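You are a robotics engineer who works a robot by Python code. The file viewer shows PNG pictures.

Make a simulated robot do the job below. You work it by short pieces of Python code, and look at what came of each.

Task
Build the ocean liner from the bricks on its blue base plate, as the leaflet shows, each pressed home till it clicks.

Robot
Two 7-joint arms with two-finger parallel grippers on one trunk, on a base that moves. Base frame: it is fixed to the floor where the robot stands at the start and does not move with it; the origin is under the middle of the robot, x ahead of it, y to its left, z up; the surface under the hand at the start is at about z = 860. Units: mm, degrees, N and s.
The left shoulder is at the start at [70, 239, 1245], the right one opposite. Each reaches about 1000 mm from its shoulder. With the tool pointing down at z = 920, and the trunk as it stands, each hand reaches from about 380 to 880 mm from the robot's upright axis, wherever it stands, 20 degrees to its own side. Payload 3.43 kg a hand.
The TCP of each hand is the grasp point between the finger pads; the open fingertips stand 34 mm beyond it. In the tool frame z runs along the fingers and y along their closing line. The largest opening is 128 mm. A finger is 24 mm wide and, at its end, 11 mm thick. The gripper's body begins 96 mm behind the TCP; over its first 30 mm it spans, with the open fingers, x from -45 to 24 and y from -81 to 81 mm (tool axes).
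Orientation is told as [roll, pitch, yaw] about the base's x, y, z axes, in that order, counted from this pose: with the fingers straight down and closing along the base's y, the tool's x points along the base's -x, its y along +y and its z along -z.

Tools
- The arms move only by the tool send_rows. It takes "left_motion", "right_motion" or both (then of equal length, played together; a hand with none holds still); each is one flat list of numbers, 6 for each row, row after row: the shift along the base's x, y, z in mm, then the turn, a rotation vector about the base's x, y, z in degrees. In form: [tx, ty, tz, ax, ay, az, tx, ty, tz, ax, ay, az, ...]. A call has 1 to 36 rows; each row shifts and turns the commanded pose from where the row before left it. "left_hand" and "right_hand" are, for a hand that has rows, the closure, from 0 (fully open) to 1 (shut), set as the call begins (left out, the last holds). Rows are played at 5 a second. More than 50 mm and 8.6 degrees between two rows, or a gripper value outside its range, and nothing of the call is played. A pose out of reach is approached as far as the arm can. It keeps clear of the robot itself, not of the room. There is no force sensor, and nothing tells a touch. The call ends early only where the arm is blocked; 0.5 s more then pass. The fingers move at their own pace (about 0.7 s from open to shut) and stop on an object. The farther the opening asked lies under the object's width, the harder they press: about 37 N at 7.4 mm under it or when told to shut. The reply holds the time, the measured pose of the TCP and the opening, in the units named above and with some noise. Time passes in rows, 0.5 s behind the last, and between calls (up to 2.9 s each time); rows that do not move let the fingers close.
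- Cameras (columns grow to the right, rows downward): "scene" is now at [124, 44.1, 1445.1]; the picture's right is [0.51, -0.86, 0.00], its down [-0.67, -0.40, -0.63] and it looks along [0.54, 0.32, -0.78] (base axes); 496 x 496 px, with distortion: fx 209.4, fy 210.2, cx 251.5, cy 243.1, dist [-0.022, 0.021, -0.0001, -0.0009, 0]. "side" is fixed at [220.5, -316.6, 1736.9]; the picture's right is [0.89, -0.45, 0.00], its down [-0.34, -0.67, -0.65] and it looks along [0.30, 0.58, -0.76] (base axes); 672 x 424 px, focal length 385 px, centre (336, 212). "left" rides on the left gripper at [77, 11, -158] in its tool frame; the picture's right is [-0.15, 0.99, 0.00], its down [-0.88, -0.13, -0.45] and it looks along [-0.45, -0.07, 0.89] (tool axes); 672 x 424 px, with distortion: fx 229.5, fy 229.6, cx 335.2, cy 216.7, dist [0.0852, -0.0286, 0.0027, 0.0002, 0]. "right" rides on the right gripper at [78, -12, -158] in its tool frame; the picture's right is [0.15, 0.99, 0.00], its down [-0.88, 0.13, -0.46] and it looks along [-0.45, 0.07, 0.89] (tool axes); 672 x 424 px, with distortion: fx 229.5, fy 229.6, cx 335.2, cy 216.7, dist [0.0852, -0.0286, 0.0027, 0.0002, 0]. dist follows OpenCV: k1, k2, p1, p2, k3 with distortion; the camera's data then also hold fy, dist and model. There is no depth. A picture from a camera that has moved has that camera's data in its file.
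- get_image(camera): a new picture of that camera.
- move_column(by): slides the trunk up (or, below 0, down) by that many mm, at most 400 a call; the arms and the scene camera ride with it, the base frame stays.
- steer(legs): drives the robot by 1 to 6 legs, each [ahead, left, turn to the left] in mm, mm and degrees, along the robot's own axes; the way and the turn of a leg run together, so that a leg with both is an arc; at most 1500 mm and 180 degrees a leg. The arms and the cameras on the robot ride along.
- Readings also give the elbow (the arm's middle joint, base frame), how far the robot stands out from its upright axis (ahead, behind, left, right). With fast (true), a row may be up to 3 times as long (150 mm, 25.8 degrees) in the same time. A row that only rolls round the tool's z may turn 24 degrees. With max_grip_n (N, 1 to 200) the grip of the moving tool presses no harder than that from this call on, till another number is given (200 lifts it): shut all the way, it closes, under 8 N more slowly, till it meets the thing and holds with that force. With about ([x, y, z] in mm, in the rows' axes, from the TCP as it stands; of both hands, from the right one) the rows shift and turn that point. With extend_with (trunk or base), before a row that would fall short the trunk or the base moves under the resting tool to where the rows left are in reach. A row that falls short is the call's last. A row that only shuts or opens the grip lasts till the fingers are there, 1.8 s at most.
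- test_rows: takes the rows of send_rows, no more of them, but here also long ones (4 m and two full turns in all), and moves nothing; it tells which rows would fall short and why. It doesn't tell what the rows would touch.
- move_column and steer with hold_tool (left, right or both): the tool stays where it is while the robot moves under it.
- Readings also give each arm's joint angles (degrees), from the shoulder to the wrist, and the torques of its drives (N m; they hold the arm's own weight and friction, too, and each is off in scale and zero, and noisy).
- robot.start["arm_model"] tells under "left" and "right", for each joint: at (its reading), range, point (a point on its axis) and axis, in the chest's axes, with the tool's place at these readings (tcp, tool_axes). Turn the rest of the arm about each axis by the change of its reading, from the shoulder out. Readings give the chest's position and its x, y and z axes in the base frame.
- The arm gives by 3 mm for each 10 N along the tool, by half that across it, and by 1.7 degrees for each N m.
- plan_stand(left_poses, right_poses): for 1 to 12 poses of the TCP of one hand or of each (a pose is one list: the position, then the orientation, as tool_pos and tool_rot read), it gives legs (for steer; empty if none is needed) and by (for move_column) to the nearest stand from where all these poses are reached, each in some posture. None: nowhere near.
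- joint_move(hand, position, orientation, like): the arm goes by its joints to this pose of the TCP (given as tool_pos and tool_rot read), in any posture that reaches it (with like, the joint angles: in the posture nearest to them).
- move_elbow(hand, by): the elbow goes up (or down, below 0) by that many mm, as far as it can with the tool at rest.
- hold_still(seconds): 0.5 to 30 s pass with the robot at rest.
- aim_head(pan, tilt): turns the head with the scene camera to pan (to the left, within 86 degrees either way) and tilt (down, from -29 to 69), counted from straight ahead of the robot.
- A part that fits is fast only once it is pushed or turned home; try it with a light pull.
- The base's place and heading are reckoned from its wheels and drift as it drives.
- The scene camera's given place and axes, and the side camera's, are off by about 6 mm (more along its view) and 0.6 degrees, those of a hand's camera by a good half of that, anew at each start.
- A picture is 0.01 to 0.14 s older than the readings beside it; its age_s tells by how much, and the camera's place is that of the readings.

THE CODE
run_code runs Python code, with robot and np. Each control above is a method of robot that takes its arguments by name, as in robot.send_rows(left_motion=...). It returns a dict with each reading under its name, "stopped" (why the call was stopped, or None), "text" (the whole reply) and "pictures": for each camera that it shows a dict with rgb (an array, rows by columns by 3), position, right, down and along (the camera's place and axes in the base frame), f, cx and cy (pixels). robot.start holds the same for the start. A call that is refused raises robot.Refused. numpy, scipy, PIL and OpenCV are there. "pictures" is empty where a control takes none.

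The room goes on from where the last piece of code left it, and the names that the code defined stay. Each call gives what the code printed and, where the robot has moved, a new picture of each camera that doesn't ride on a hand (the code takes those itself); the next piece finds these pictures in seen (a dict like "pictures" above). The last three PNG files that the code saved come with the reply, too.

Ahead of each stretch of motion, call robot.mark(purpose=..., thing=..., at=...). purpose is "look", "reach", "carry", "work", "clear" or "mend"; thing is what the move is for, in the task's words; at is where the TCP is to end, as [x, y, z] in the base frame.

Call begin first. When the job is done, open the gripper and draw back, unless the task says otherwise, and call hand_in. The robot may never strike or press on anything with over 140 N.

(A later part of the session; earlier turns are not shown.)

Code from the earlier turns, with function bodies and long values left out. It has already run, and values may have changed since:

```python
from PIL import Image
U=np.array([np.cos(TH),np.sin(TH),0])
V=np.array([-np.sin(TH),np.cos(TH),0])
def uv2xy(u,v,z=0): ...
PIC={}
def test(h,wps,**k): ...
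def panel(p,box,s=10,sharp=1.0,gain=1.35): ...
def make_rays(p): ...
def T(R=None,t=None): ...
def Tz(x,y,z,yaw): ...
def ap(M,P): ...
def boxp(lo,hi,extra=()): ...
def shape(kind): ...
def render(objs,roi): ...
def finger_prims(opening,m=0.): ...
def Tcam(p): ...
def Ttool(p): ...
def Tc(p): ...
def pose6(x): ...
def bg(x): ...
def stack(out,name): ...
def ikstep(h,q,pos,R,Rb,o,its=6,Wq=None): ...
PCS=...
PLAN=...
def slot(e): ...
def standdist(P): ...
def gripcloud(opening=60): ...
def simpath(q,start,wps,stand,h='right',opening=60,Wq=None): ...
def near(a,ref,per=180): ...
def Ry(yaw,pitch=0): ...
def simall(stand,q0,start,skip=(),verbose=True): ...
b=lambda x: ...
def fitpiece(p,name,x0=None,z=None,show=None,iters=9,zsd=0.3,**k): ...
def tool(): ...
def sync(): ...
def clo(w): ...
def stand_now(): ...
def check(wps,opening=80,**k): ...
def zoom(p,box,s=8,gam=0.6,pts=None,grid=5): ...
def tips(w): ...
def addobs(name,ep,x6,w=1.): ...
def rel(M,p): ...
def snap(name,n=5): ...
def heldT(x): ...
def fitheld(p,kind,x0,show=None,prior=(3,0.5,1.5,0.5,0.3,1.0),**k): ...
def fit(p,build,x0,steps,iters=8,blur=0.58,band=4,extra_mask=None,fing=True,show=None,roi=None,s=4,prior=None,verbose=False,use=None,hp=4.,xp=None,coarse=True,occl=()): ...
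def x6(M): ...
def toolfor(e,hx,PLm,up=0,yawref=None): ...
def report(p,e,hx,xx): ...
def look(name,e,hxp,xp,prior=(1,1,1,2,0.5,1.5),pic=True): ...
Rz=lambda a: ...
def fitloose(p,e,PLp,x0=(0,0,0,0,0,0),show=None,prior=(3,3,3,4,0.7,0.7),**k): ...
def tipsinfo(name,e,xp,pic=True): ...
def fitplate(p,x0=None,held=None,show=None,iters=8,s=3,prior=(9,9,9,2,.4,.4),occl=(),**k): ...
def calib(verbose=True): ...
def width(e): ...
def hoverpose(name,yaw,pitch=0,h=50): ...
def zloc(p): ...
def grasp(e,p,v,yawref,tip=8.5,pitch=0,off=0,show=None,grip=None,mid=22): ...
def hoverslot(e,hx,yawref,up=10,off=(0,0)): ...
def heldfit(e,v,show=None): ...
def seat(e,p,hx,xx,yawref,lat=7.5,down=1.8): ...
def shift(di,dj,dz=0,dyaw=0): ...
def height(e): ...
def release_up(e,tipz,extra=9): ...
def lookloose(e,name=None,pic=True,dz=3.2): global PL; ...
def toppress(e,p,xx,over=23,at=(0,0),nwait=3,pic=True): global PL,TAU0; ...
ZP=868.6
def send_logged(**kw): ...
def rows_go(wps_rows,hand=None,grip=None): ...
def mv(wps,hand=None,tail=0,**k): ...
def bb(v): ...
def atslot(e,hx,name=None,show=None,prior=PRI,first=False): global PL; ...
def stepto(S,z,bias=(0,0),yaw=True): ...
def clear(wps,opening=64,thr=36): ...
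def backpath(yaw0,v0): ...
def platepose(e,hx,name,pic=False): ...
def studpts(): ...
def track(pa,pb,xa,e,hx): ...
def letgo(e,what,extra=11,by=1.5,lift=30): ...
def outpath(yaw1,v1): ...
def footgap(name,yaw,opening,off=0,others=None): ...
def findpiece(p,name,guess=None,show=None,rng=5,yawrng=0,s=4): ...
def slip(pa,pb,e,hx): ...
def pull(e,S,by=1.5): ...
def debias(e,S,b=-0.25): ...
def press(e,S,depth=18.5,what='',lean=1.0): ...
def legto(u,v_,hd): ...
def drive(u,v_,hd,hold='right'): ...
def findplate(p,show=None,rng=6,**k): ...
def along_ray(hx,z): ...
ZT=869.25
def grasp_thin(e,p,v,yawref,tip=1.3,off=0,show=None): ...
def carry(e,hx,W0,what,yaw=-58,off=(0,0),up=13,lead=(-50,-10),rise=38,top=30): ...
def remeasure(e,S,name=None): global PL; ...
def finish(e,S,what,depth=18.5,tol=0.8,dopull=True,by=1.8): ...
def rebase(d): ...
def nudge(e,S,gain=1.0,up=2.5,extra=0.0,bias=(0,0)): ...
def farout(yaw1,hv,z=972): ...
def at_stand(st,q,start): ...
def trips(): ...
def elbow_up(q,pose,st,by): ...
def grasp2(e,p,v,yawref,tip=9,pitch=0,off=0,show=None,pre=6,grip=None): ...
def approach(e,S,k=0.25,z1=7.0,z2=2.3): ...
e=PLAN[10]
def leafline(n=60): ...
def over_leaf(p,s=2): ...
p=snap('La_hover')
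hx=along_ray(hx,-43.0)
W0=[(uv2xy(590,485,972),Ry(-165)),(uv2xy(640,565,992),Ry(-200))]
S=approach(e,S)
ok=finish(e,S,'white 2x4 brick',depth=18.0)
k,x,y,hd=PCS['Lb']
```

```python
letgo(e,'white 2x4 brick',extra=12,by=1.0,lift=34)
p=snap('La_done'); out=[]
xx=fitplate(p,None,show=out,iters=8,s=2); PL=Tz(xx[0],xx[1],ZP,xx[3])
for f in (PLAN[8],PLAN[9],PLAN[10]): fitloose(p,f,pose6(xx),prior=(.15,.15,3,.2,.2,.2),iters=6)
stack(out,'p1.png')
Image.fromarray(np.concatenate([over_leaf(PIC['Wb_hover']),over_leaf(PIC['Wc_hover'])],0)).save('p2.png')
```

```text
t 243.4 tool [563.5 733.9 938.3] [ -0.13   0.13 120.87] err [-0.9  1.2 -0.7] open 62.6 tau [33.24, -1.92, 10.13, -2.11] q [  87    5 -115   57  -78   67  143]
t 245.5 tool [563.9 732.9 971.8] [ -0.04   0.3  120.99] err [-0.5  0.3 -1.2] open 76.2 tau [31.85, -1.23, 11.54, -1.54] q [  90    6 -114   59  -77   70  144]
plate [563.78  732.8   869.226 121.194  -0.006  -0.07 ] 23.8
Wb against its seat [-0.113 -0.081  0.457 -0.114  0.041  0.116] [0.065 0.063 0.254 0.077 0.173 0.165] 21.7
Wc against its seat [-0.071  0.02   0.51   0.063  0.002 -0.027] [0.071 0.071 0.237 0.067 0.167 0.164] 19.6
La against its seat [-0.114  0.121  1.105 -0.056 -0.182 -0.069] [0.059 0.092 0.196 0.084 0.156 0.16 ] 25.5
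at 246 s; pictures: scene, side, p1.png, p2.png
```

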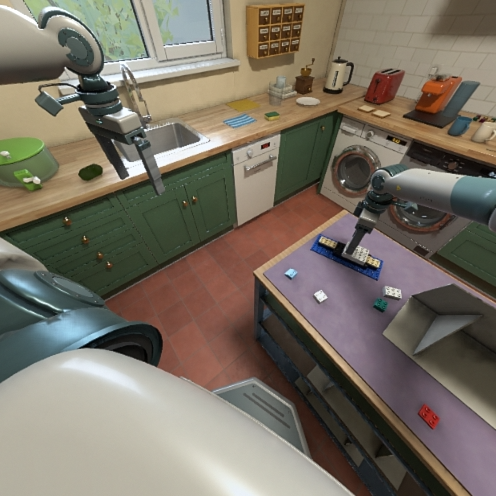

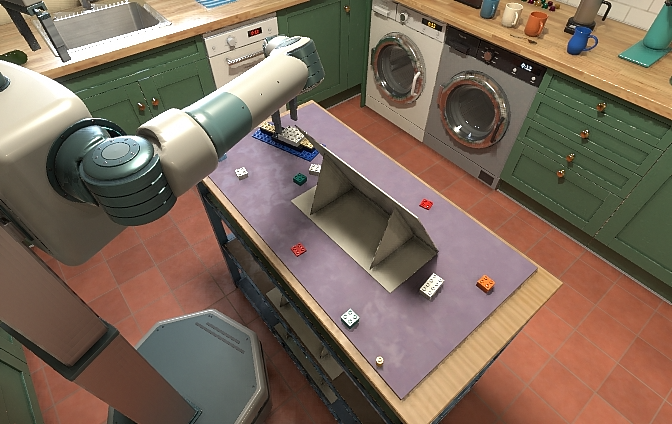

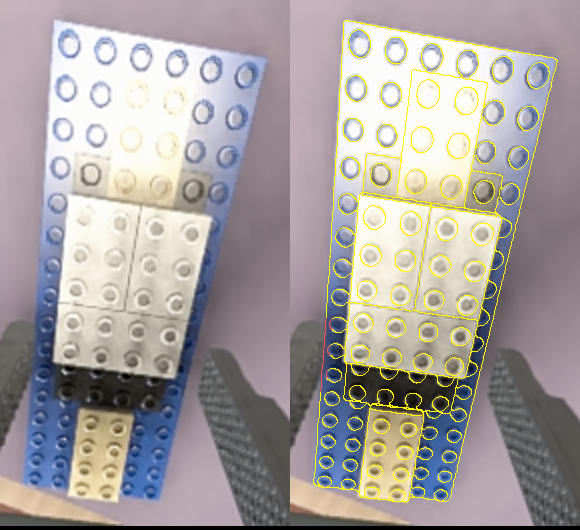

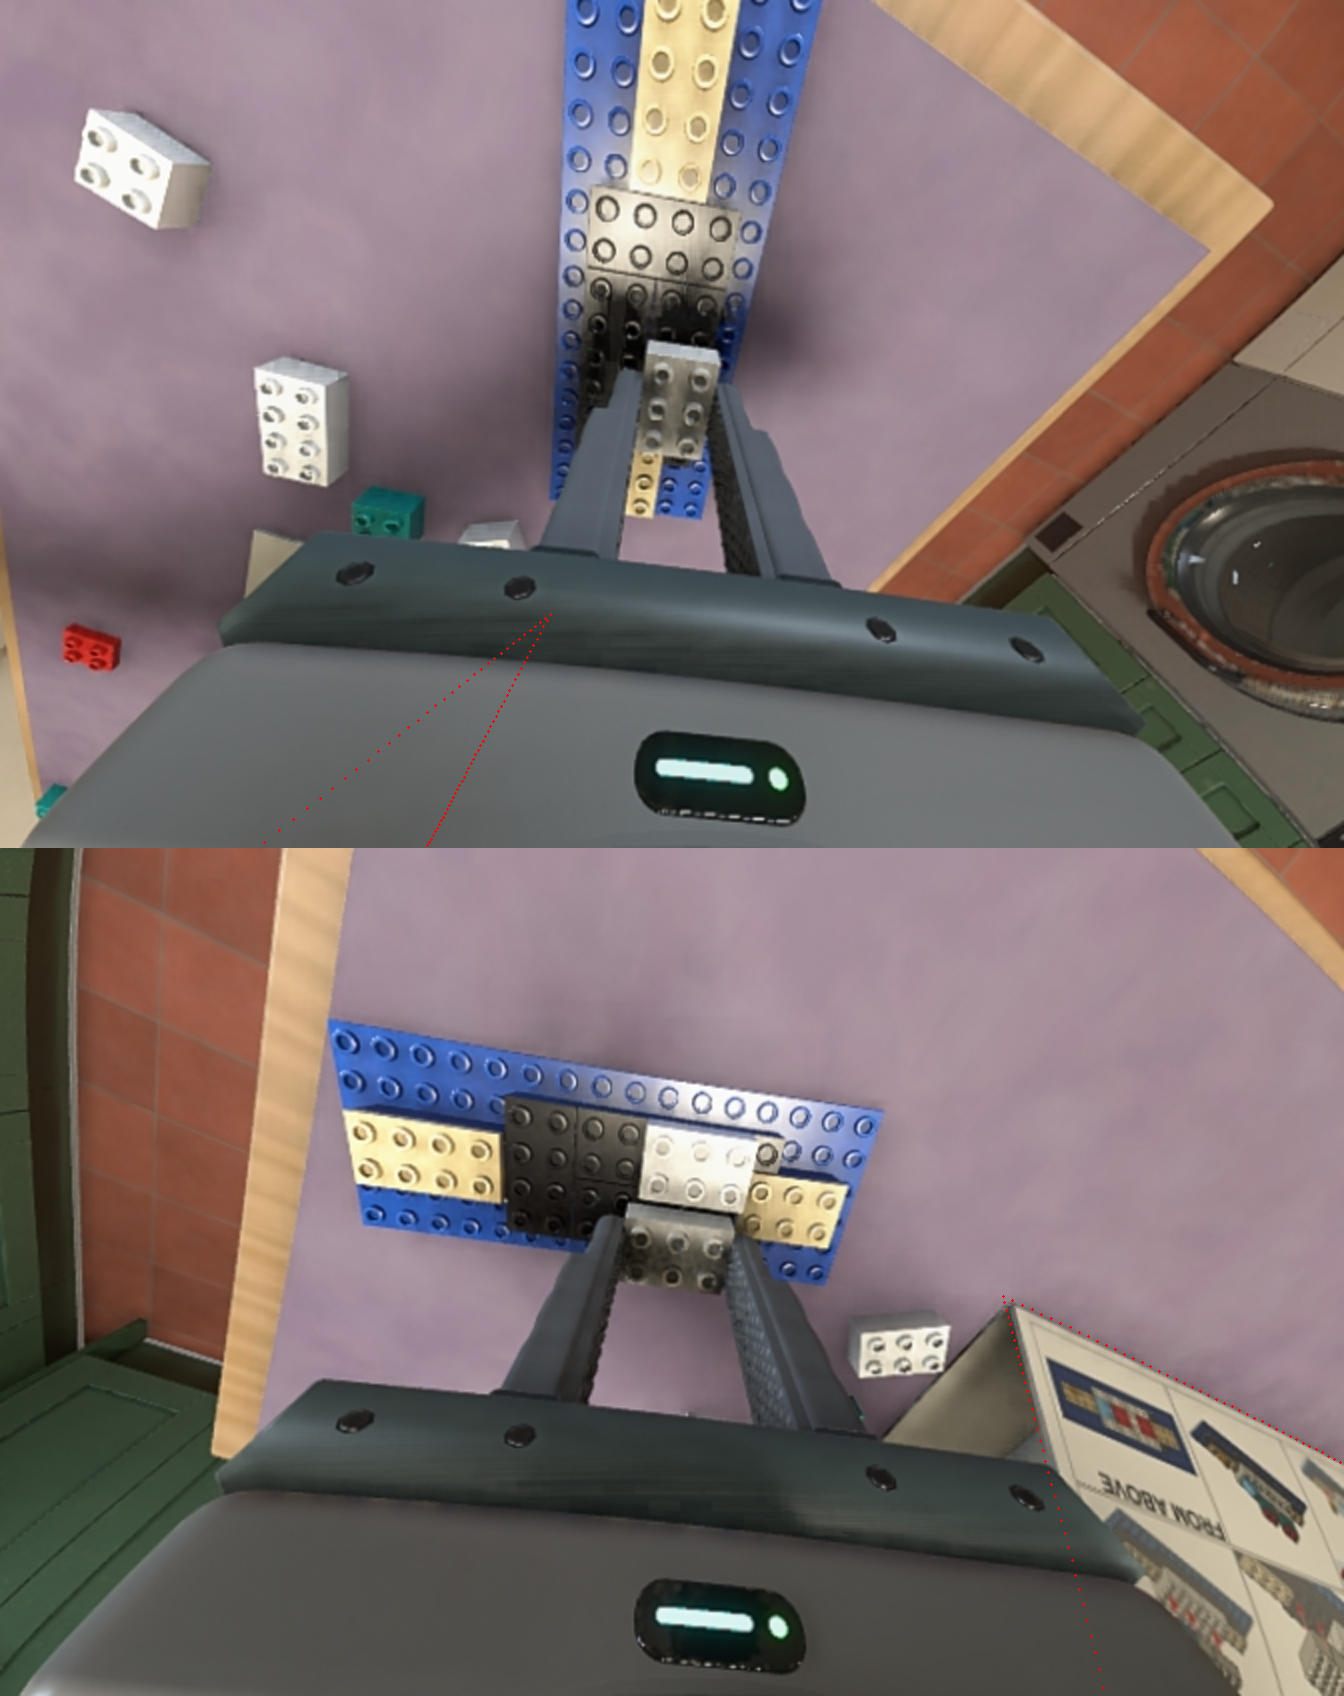

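```python
Image.fromarray(np.concatenate([over_leaf(PIC['Wb_held'])[:560],over_leaf(PIC['Wc_pre'])[:560]],0)).save('p1.png')
e=PLAN[11]; pt=-5
hv=hoverpose('Lb',-249,pt,h=52)
W=[(uv2xy(790,470,985),Ry(-238)),(uv2xy(818,320,978),Ry(-238)),(uv2xy(818,0,975),Ry(-238)),(uv2xy(795,-110,974),Ry(-241,-2)),(uv2xy(735,-168,972),Ry(-245,-4)),(hv[0]+uv2xy(18,-14,10),hv[1]),hv]
clear(W+[hoverpose('Lb',-249,pt,h=8)],76); check(W,76); check(W+[hoverpose('Lb',-249,pt,h=8)],76)
```

```text
tight: [(800, -88, 974, 120, 35, [-12.0, 50.0, 34.0]), (651, -141, 931, 111, 24, [-45.0, -22.0, -96.0]), (651, -141, 911, 111, 23, [-45.0, -22.0, -96.0])]
sim [  97.   91. -119.   91.  -85.   67.  101.] {'err': np.float64(0.0), 'grip': 26, 'arm': 63, 'jm': (28, 3), 'n': 21, 'elb': array([ 349., -239., 1315.])}
21 rows: every row is in reach
sim [  93.   88. -123.   88.  -83.   59.  100.] {'err': np.float64(0.0), 'grip': 23, 'arm': 46, 'jm': (24, 3), 'n': 22, 'elb': array([ 367., -230., 1312.])}
22 rows: every row is in reach
at 246 s; pictures: scene, side, p1.png
```

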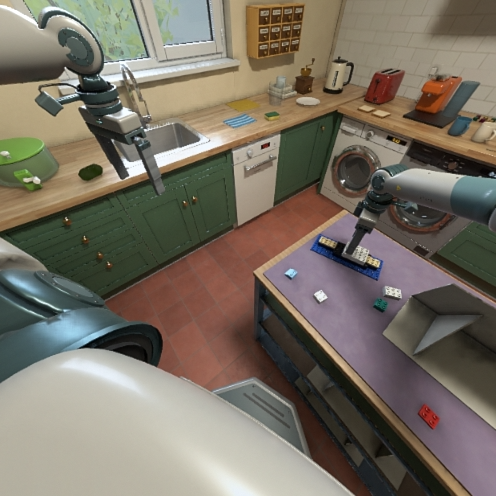

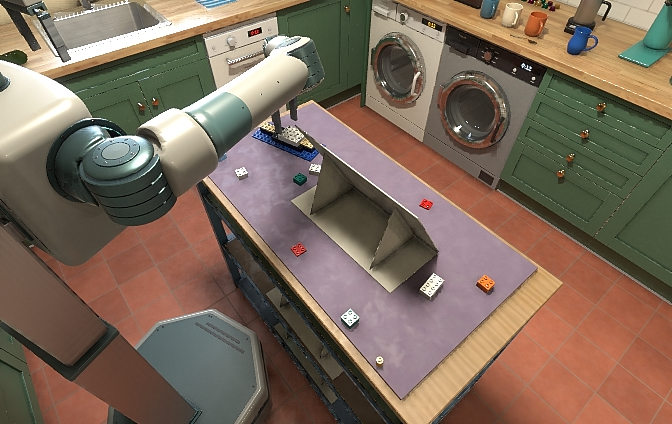

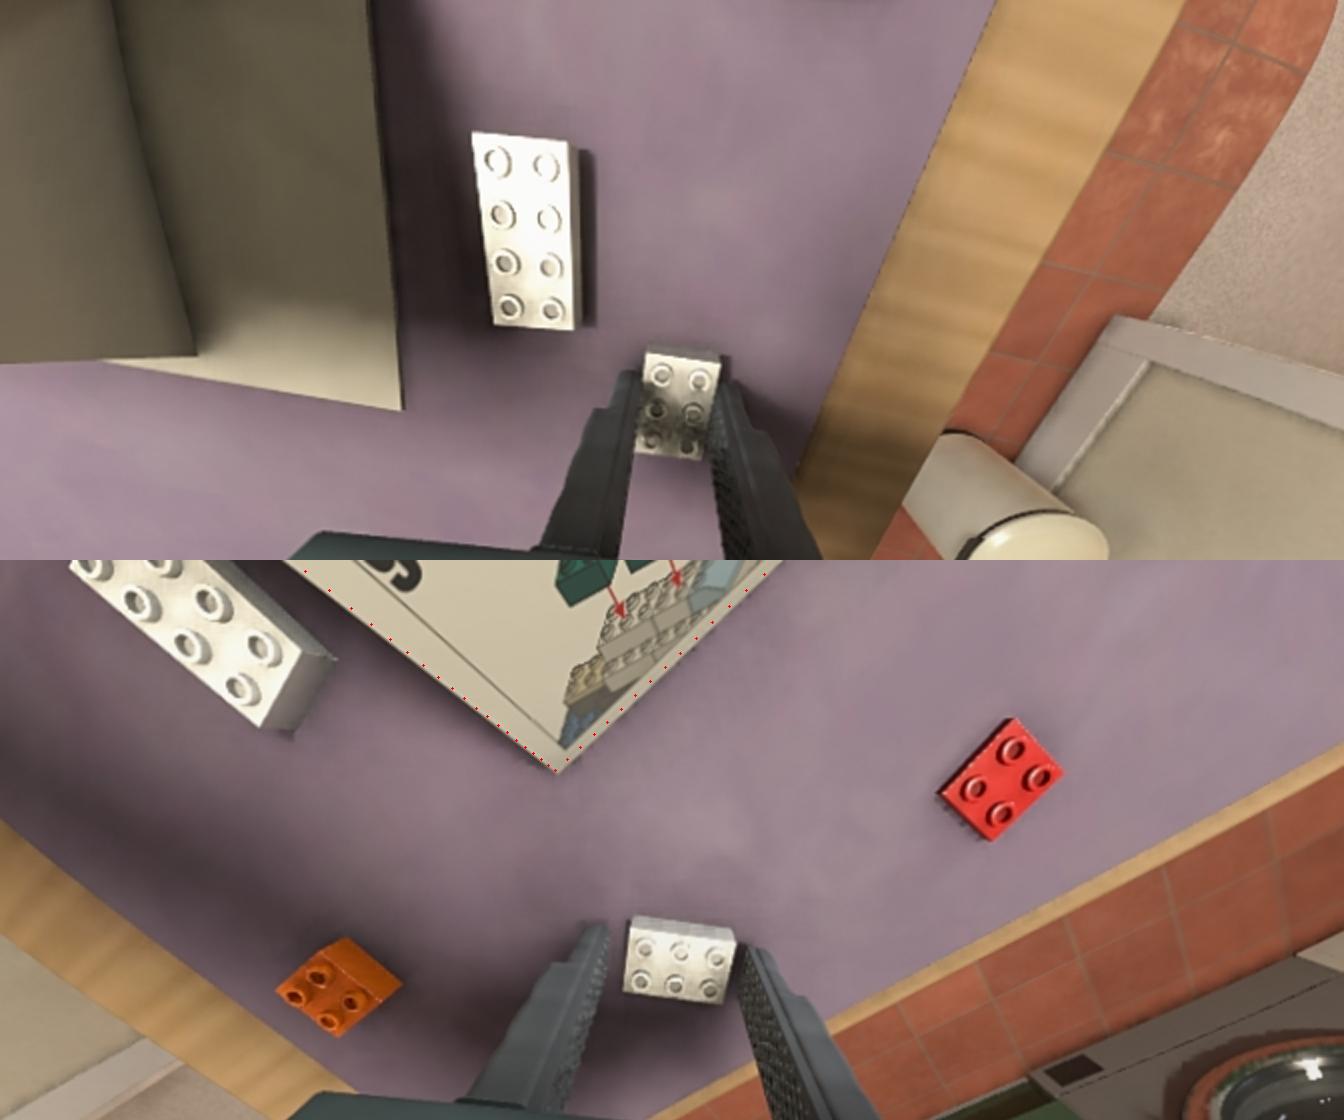

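```python
W=[(uv2xy(792,470,985),Ry(-238)),(uv2xy(824,320,978),Ry(-238)),(uv2xy(826,0,975),Ry(-238)),(uv2xy(806,-115,974),Ry(-241,-2)),(uv2xy(740,-172,972),Ry(-245,-4)),(hv[0]+uv2xy(18,-14,10),hv[1]),hv]
r=check(W,76); assert 'every row' in r['text']
robot.mark(purpose='reach',thing='white 2x4 brick',at=list(np.round(hv[0]-[0,0,44])))
mv(W,tail=1)
p=snap('Lb_above'); out=[]
v=findpiece(p,'Lb',show=out,rng=5,yawrng=0); stack(out,'p1.png'); Image.fromarray(over_leaf(p)).save('p2.png')
```

```text
sim [  97.   91. -119.   91.  -85.   67.  101.] {'err': np.float64(0.0), 'grip': 26, 'arm': 63, 'jm': (28, 7), 'n': 22, 'elb': array([ 349., -239., 1315.])}
22 rows: every row is in reach
t 251.2 tool [665.4  17.  953.4] [ -0.14  -4.88 110.98] err [-0.   0.6 -1.7] open 76.2 tau [10.19, -1.48, 14.15, 0.16] q [  91   91 -112   91  -85   67  101]
   elbow [ 346. -240. 1314.]
Lb [665.855  19.321 870.145  21.206] [0.039 0.059 0.142 0.054] 19.2 moved [1.5 0.1 0.2]
at 251 s; pictures: scene, side, p1.png, p2.png
```

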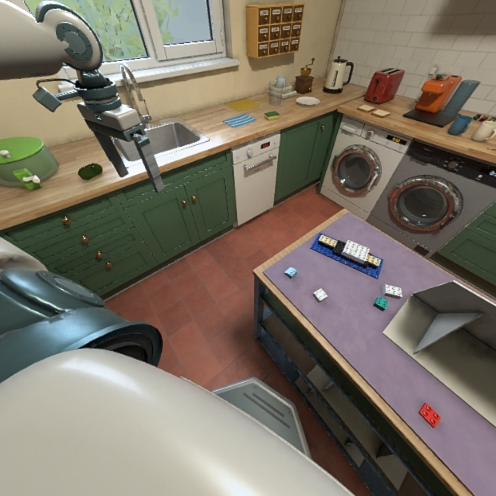

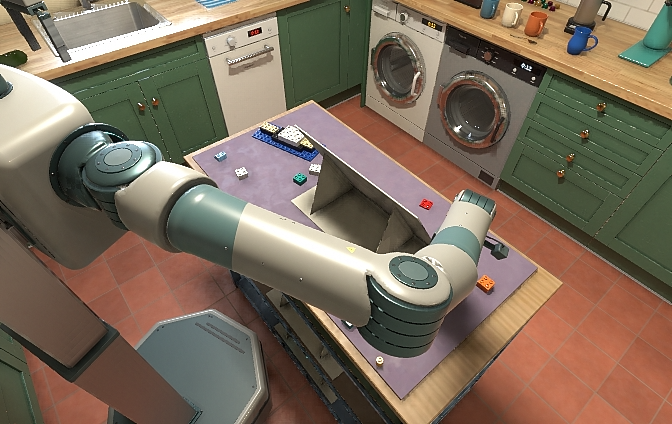

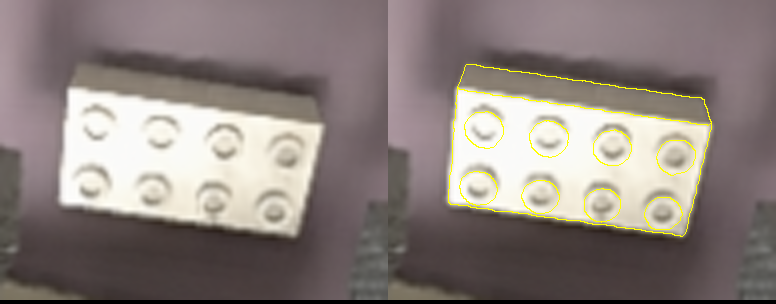

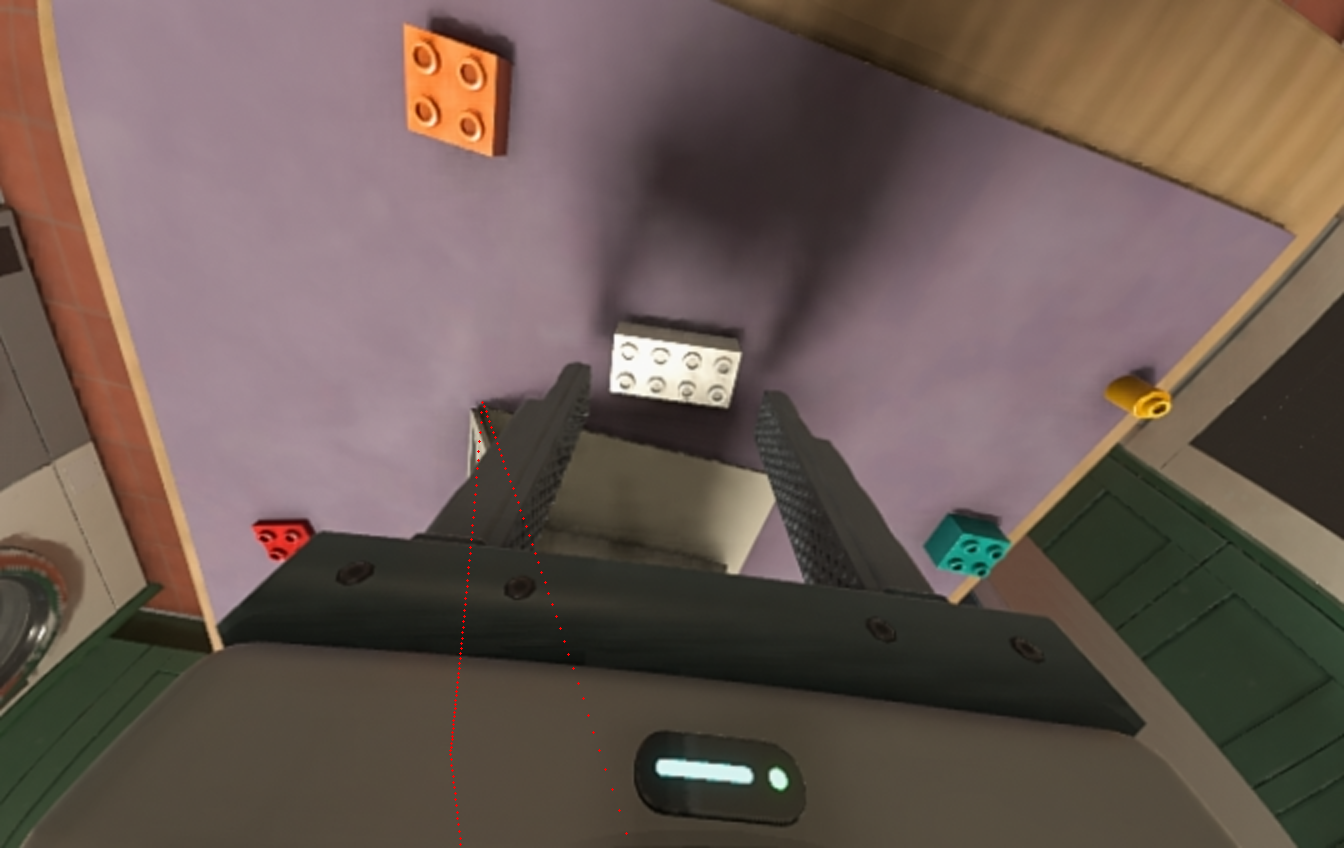

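```python
out=[]
findpiece(p,'Gb',show=out,rng=7.5,yawrng=5); findpiece(p,'Y',show=out,rng=7.5)
hx=grasp(e,p,v,-249,tip=8,pitch=-5,show=out); stack(out,'p1.png'); print(hx)
```

```text
Gb [438.809  35.624 869.045  15.854] [0.479 0.187 0.387 0.317] 20.9 moved [-1.8 -0.7  0.4]
Y [449.038 -82.939 868.932  -0.   ] [0.561 0.078 0.464 0.001] 26.1 moved [-1.4 -1.  -0. ]
t 252.5 tool [666.1  16.7 912.4] [  0.09  -5.03 110.9 ] err [-0.8  0.7 -1.4] open 76.2 tau [10.48, -1.0, 12.16, -0.49] q [  86   88 -115   88  -84   60  100]
t 253.8 tool [666.5  17.4 912.8] [  0.18  -4.94 110.88] err [-0.5  1.5 -0.9] open 62.5 tau [10.47, -0.02, 13.65, 0.02] q [  86   88 -115   88  -83   60  100]
held [ -0.379  -0.182 -41.809 -89.86   -4.934  -0.149] [0.064 0.026 0.135 0.043 0.02  0.02 ] 21.5
expected [ -1.696  -0.1   -43.32  -89.672  -4.944  -0.15 ]
[ -0.379  -0.182 -41.809 -89.86   -4.934  -0.149]
at 254 s; pictures: scene, side, p1.png
```

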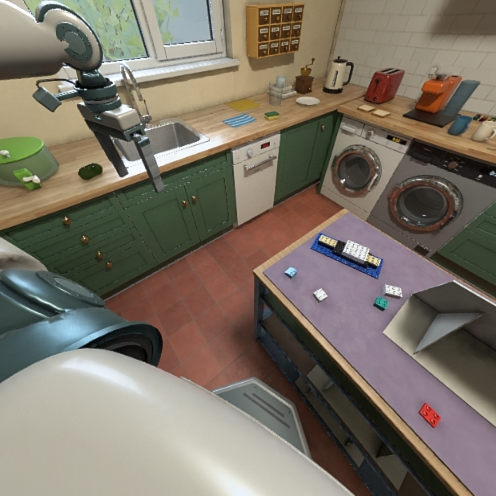

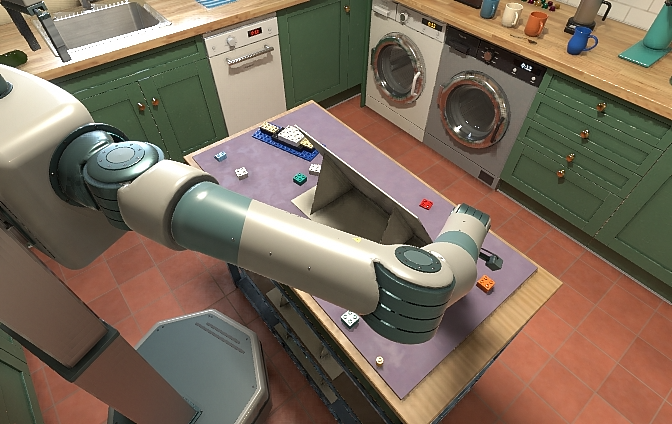

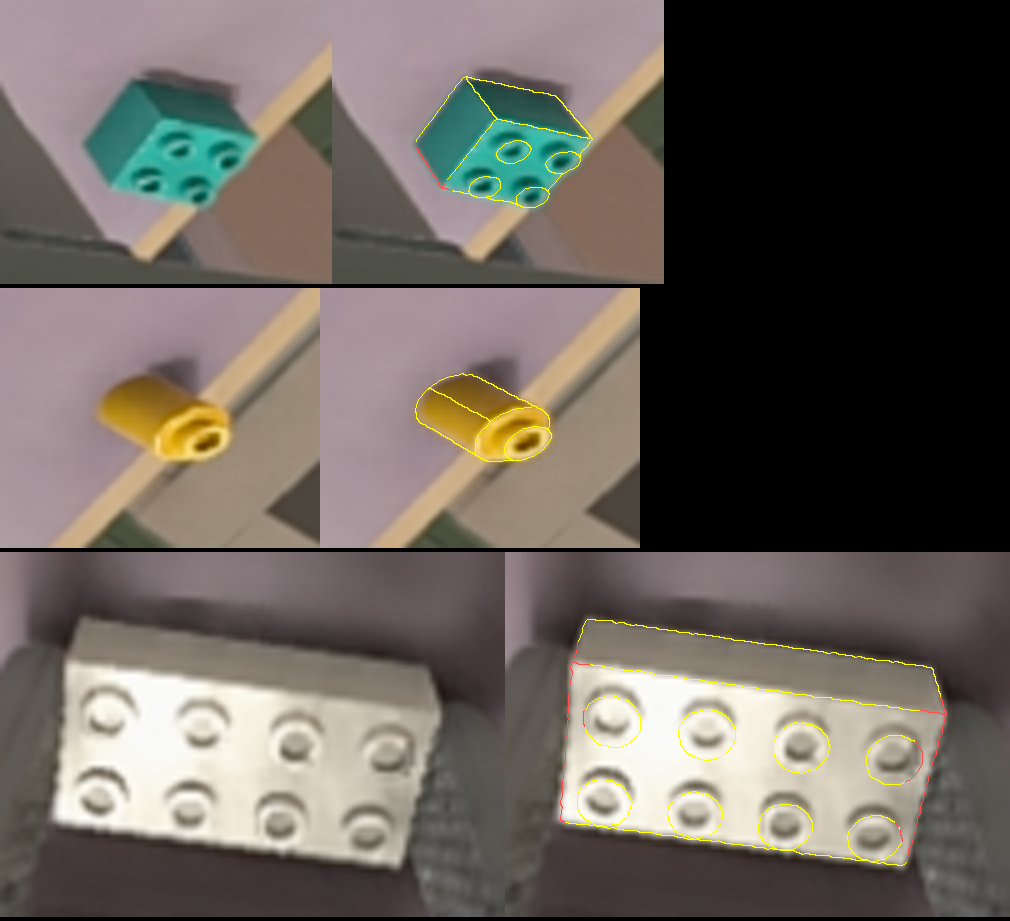

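```python
hx=along_ray(hx,-42.7)
W0=[(uv2xy(672,-156,966),Ry(-248,-5)),(uv2xy(740,-176,978),Ry(-245,-5)),(uv2xy(806,-118,982),Ry(-241,-5)),(uv2xy(826,0,984),Ry(-238,-5)),(uv2xy(824,320,990),Ry(-238,-5)),(uv2xy(785,480,996),Ry(-238,-5))]
S=carry(e,hx,W0,'white 2x4 brick',yaw=-238,off=(3.5,0),up=15.5,lead=(25,-30),rise=30,top=22)
```

```text
tight: [(652, -141, 914, 111, 24, [-45.0, -22.0, -96.0]), (652, -141, 938, 111, 26, [-45.0, -7.0, -96.0])]
sim [  86.    4. -109.   55.  -78.   68.  142.] {'err': np.float64(0.0), 'grip': 24, 'arm': 49, 'jm': (27, 2), 'n': 24, 'elb': array([ 580.,  298., 1286.])}
24 rows: every row is in reach
t 260.0 tool [547.4 762.6 951.8] [  0.18  -4.92 121.26] err [-0.4  2.1 -1.1] open 62.5 tau [32.83, -1.23, 11.85, -1.64] q [  88    4 -113   56  -74   66  141]
   elbow [ 577.  302. 1298.]
held [ -0.207  -0.12  -42.555 -89.956  -4.93   -0.148] [0.07  0.044 0.134 0.094 0.02  0.02 ] 34.2
plate [563.918 733.638 869.464 121.207  -0.003  -0.05 ] 23.6
piece against its seat: dx,dy,dz,yaw,roll,pitch [-0.83 -4.94 14.23  0.15 -0.07  0.03]
   along i, j, up: [ 4.94 -0.83 14.23] yaw 0.15 tool height 56.71
at 260 s; pictures: scene, side, p1.png
```

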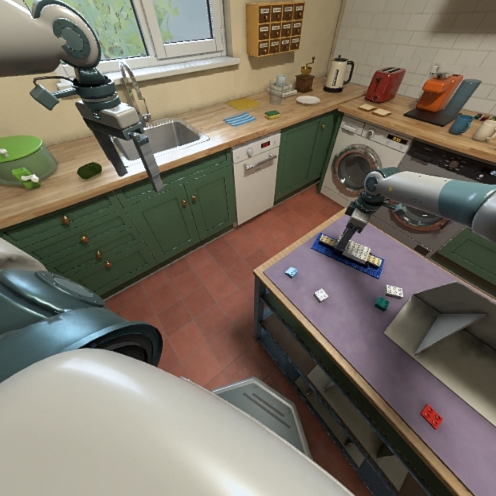

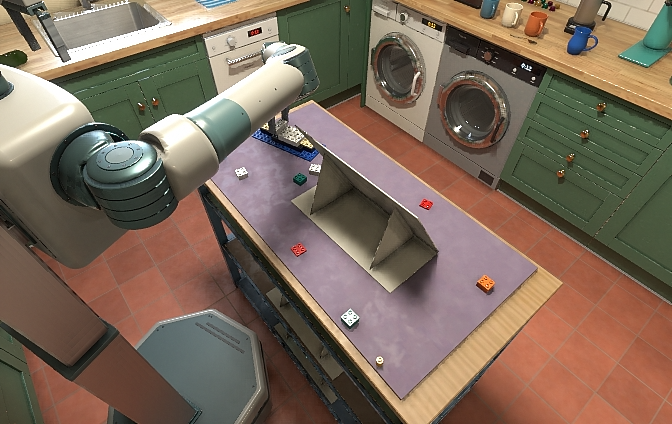

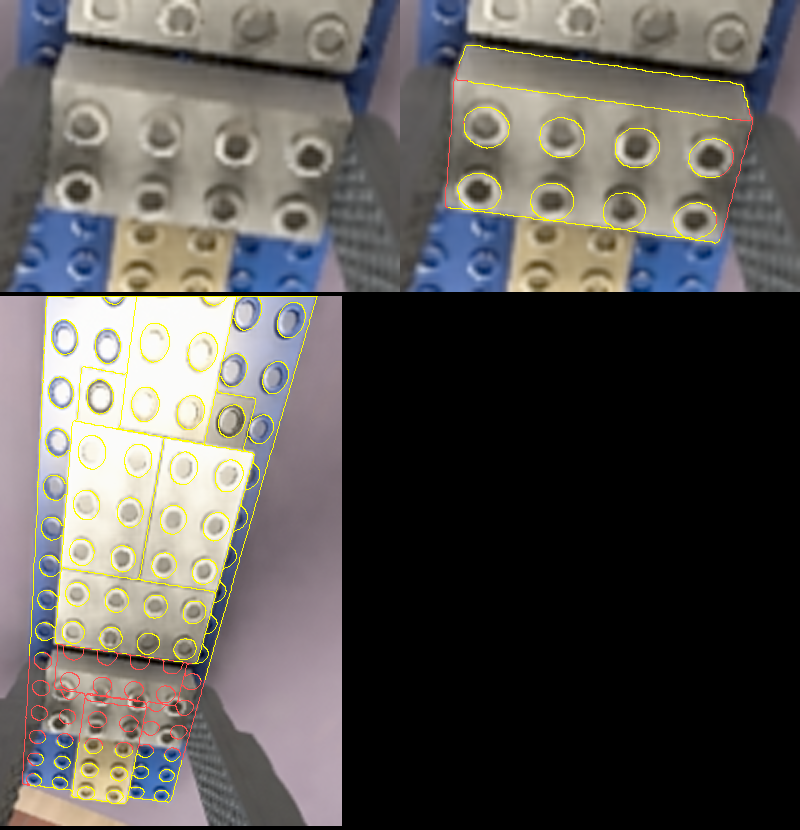

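```python
S=debias(e,S,0.0); print(S['d'])
stepto(S,9.5,bias=(0.5,0)); S=remeasure(e,S)
stepto(S,2.4,bias=(-0.15,0)); S=remeasure(e,S,'Lb_rest')
```

```text
[ 4.938 -0.682 14.229]
t 260.8 tool [549.2 757.7 947.4] [  0.34  -4.86 121.1 ] err [-0.3  1.3 -0.9] open 62.5 tau [32.71, -1.96, 11.16, -2.31] q [  89    5 -115   57  -73   65  141]
plate [564.175 733.3   869.602 121.104   0.089   0.014] 25.3
plate [564.171 733.3   869.611 121.106   0.093   0.019] 25.3
   along i, j, up: [0.15 0.57 9.67] yaw 0.1 tool height 52.15
t 261.6 tool [549.1 757.1 940.9] [  0.18  -4.9  121.11] err [-1.1  0.7 -0.1] open 62.5 tau [30.78, -2.63, 10.16, -1.99] q [  88    4 -115   56  -74   64  141]
plate [563.965 732.926 869.356 121.138  -0.047  -0.035] 24.7
plate [563.979 732.929 869.365 121.136  -0.06   -0.023] 24.7
   along i, j, up: [-0.02  0.37  3.43] yaw 0.07 tool height 45.91
at 262 s; pictures: scene, side, p1.png
```

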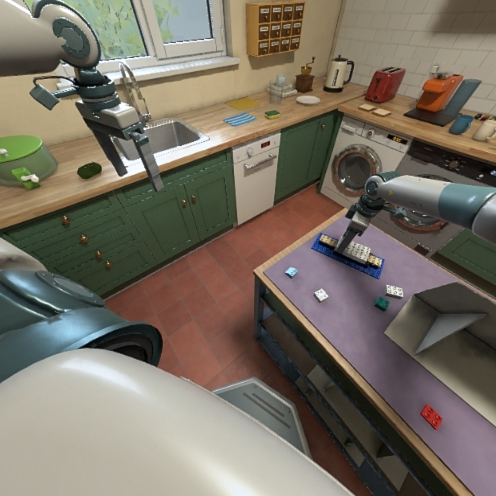

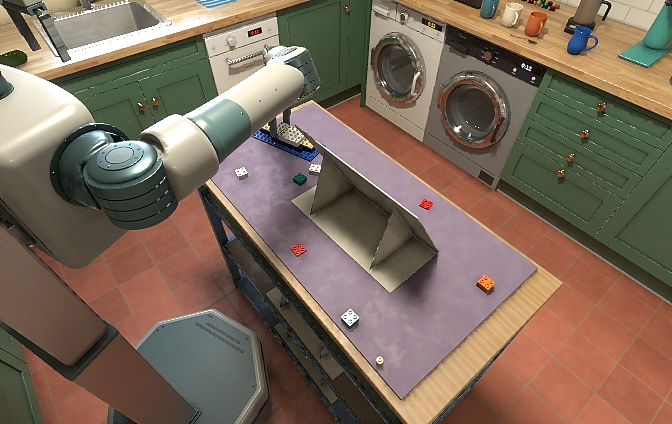

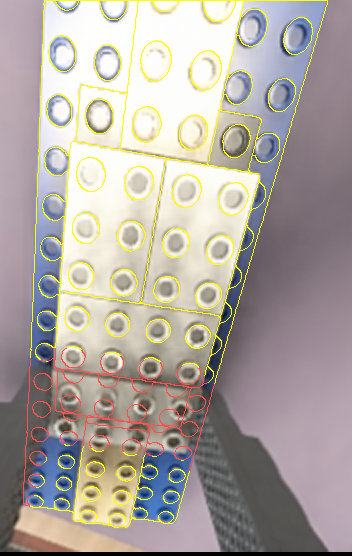

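```python
ok=finish(e,S,'white 2x4 brick',depth=18.8,by=2.2); print(ok)
```

```text
t 262.5 tool [549.4 758.5 937.1] [  0.05  -5.14 121.14] err [-1.   1.9 15. ] open 62.5 tau [13.47, -1.31, 0.66, -1.65] q [  87    4 -115   54  -73   64  140]
   track n 50 move [ 0.46 -0.25 -4.06 -0.09 -0.16 -0.07] rms px 0.1
   piece moved in the picture by [0.05 0.06] px (1 mm of slip is 0.45 px down)
>>> dropped 4.06 now [ 0.44  0.11 -0.64] force about 31
t 263.5 tool [550.2 758.4 939.8] [  0.22  -4.96 121.22] err [-0.3  1.8 -2.6] open 62.5 tau [33.84, -2.49, 10.59, -2.69] q [  88    4 -115   56  -74   64  141]
   track n 50 move [ 0.48 -0.22 -4.06 -0.13 -0.12 -0.08] rms px 0.11
   piece moved in the picture by [-0.04 -0.  ] px (1 mm of slip is 0.45 px down)
>>> pull: hand rose by 2.6 and against the plate by 0.01
True
at 264 s; pictures: scene, side, p1.png
```

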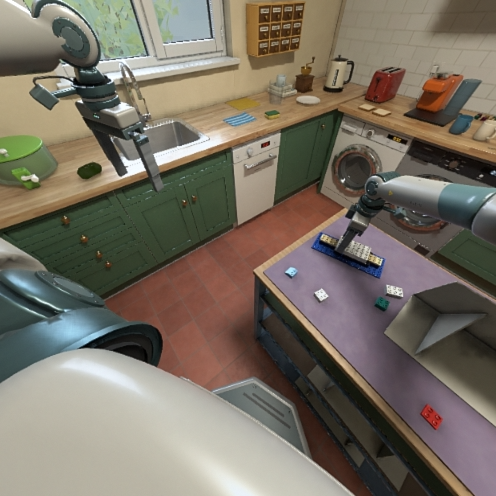

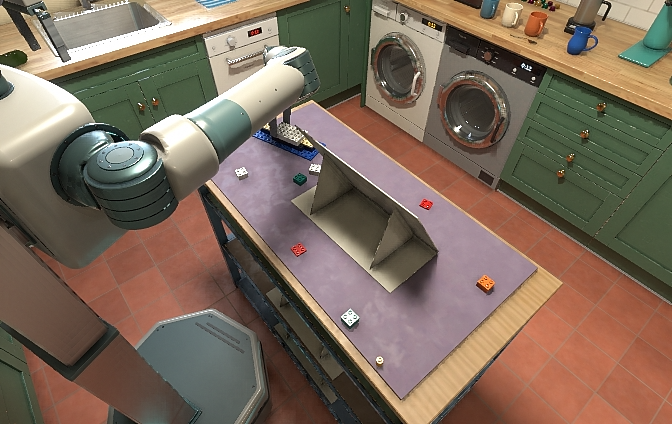

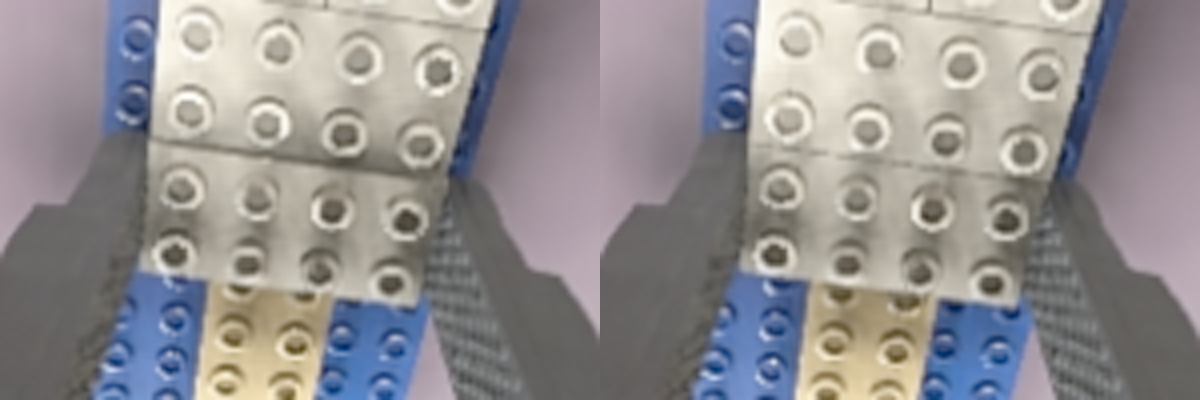

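```python
letgo(e,'white 2x4 brick',extra=12,by=2.0,lift=36)
p=snap('Lb_done'); xx=fitplate(p,None,iters=8); PL=Tz(xx[0],xx[1],ZP,xx[3])
for f in (PLAN[8],PLAN[9],PLAN[10],PLAN[11]): fitloose(p,f,pose6(xx),prior=(.15,.15,3,.2,.2,.2),iters=6)
e=PLAN[12]; print(e)
hv=hoverpose('Wa',-43.5,-20,h=50); k,x,y,hd=PCS['Wa']; R=hv[1]
g=(np.array([x,y,ZT+11])-34*R[:,2],R); hv=(g[0]-R[:,2]*42,R)
W=[(uv2xy(700,575,990),Ry(-185,-6)),(uv2xy(680,520,990),Ry(-120,-10)),(uv2xy(672,470,978),Ry(-70,-17)),(hv[0]-R[:,2]*14,Ry(-50,-20)),hv]
clear(W+[g],44); check(W,44); check(W+[g],44); footgap('Wa',-43.5,44)
```

```text
t 264.3 tool [548.8 757.2 938.5] [  0.26  -4.99 121.11] err [-1.7  0.6 -0.9] open 62.5 tau [33.79, -2.67, 10.58, -1.55] q [  88    4 -115   56  -74   64  141]
t 265.7 tool [549.7 757.5 972.6] [  0.27  -4.9  121.26] err [-0.8  0.9 -2.9] open 76.5 tau [33.0, -1.79, 12.03, -2.85] q [  91    5 -114   58  -73   66  142]
plate [565.593 732.882 869.649 121.44    0.004   0.02 ] 23.7
Wb against its seat [-0.074 -0.066  0.179 -0.131  0.083  0.139] [0.062 0.058 0.22  0.062 0.167 0.15 ] 22.0
Wc against its seat [-0.115 -0.009  0.609  0.004 -0.03   0.128] [0.065 0.067 0.202 0.06  0.16  0.157] 18.5
La against its seat [-0.02   0.048  0.301  0.01   0.036 -0.064] [0.057 0.083 0.193 0.072 0.166 0.157] 22.8
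Lb against its seat [-0.073  0.207  0.78  -0.13  -0.164 -0.033] [0.065 0.107 0.219 0.101 0.166 0.162] 28.5
('Wa', 5.5, 3, 38.4, 0, 'j')
tight: [(685, 412, 960, -47, 27, [-45.0, -81.0, -96.0]), (690, 403, 931, -43, 20, [-45.0, -66.0, -96.0]), (694, 398, 912, -43, 20, [-45.0, -52.0, -96.0])]
sim [  93.   21. -119.   91.  -98.   80.  -30.] {'err': np.float64(0.0), 'grip': 21, 'arm': 59, 'jm': (28, 2), 'n': 26, 'elb': array([ 607.,  178., 1326.])}
26 rows: every row is in reach
sim [  90.   21. -120.   89. -101.   77.  -31.] {'err': np.float64(0.0), 'grip': 20, 'arm': 29, 'jm': (27, 3), 'n': 27, 'elb': array([ 606.,  175., 1302.])}
27 rows: every row is in reach
finger gaps {'Ga': np.float64(14.4)}
at 266 s; pictures: scene, side
```

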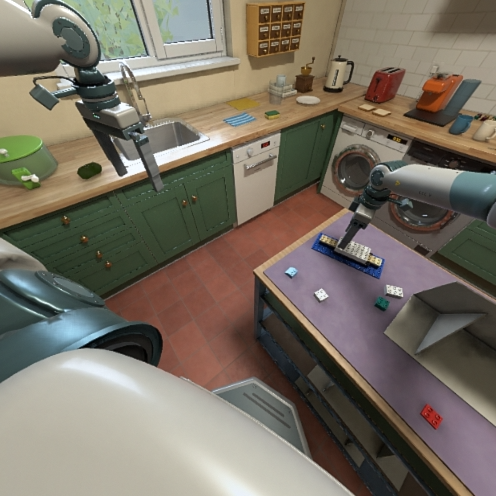

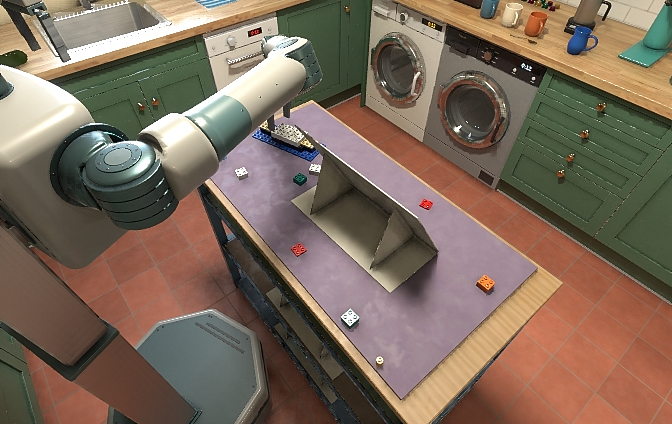

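```python
robot.mark(purpose='reach',thing='white 2x3 brick',at=list(np.round(g[0])))
mv(W,hand=clo(44),tail=1)
p=snap('Wa_above'); out=[]
v=findpiece(p,'Wa',show=out,rng=5,yawrng=0); stack(out,'p1.png'); Image.fromarray(over_leaf(p)).save('p2.png')
```

```text
t 271.4 tool [570.1 561.9 950.2] [ -0.3  -19.88 -43.32] err [-0.6  2.2 -1.5] open 44.2 tau [29.78, -0.1, 11.77, -0.65] q [  93   21 -119   91  -99   79  -30]
   elbow [ 603.  179. 1330.]
Wa [589.086 542.862 869.827 -43.697] [0.114 0.098 0.176 0.078] 16.9 moved [-0.5  1.  -0.2]
at 271 s; pictures: scene, side, p1.png, p2.png
```

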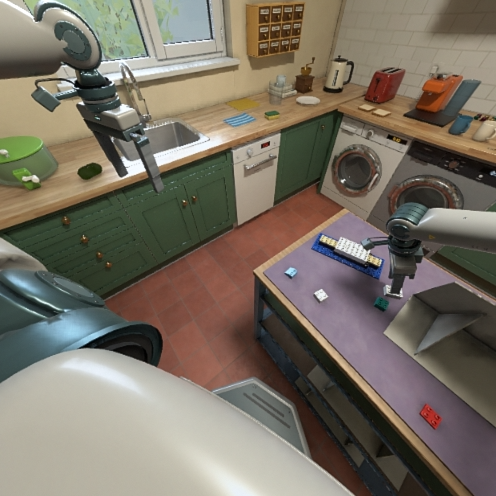

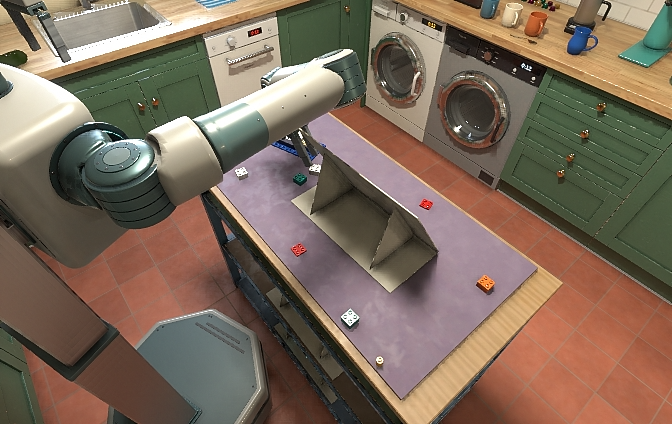

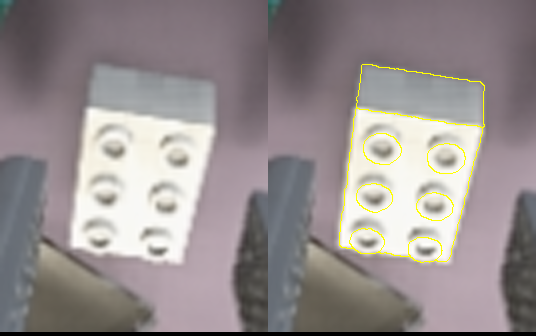

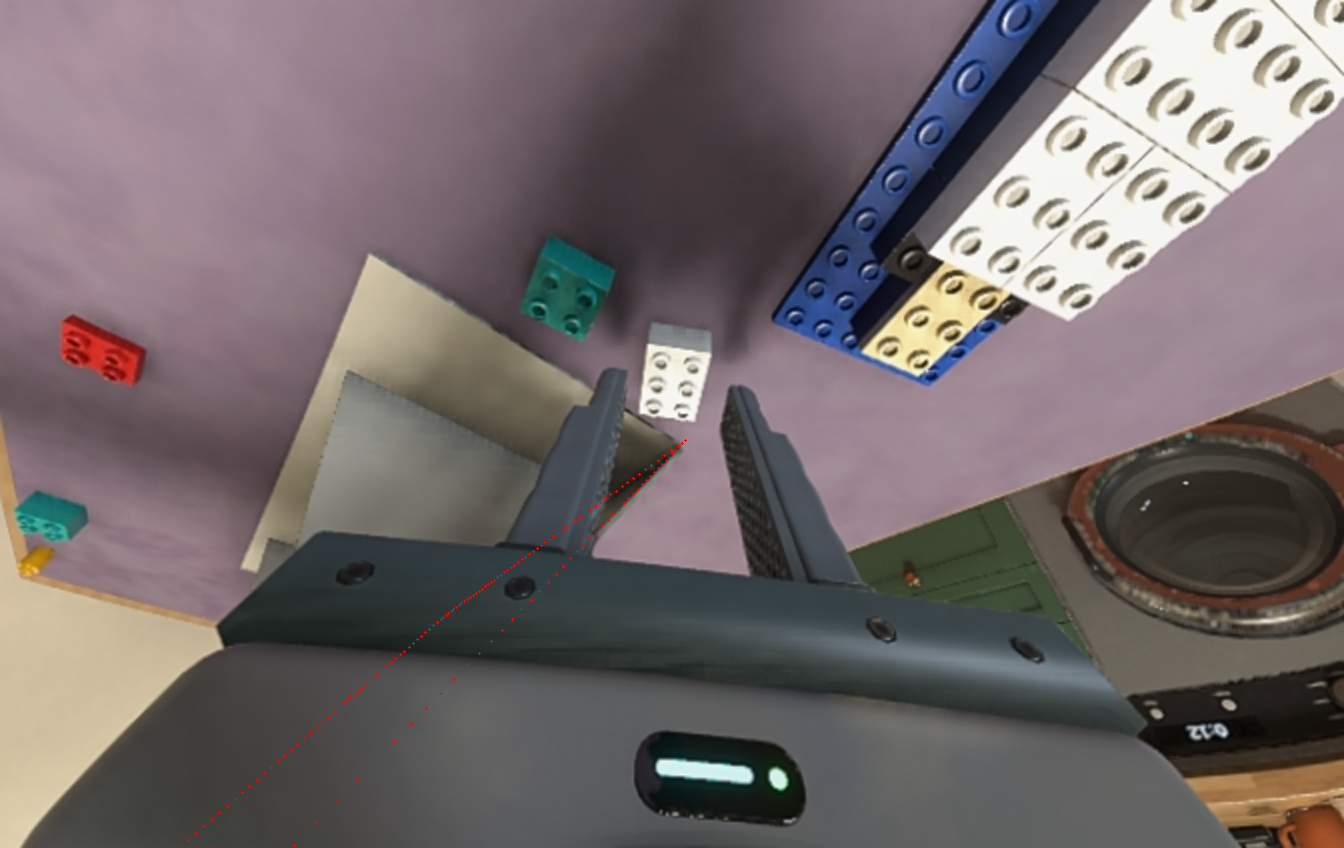

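```python
out=[]; hx=grasp2(e,p,v,-43.5,tip=11,pitch=-20,off=1,show=out); stack(out,'p1.png'); print(hx)
```

```text
t 273.0 tool [580.8 550.3 918.5] [  0.22 -19.86 -43.97] err [ 0.4  0.8 -0.9] open 44.2 tau [28.99, -2.5, 12.76, 0.51] q [  90   22 -120   90 -101   77  -30]
Wa [590.06  542.611 869.458 -43.644] [0.125 0.097 0.162 0.091] 23.6
last step [ 1.6  -0.32 -6.44]
t 273.8 tool [582.2 550.3 910.5] [  0.2  -19.78 -43.98] err [ 0.2  1.2 -2.6] open 44.2 tau [30.23, -1.85, 12.73, -0.49] q [  89   21 -120   89 -102   76  -30]
t 274.3 tool [582.2 551.2 910. ] [  0.11 -19.86 -43.95] err [ 0.2  2.  -3. ] open 30.4 tau [29.75, -0.98, 12.75, -0.35] q [  89   21 -120   88 -102   76  -30]
held [ -3.286  -0.071 -42.71    0.195  -0.002  19.853] [0.112 0.038 0.229 0.101 0.02  0.02 ] 25.5
expected [ -3.115  -0.1   -42.831   0.29   -0.002  19.86 ]
[ -3.286  -0.071 -42.71    0.195  -0.002  19.853]
at 274 s; pictures: scene, side, p1.png
```

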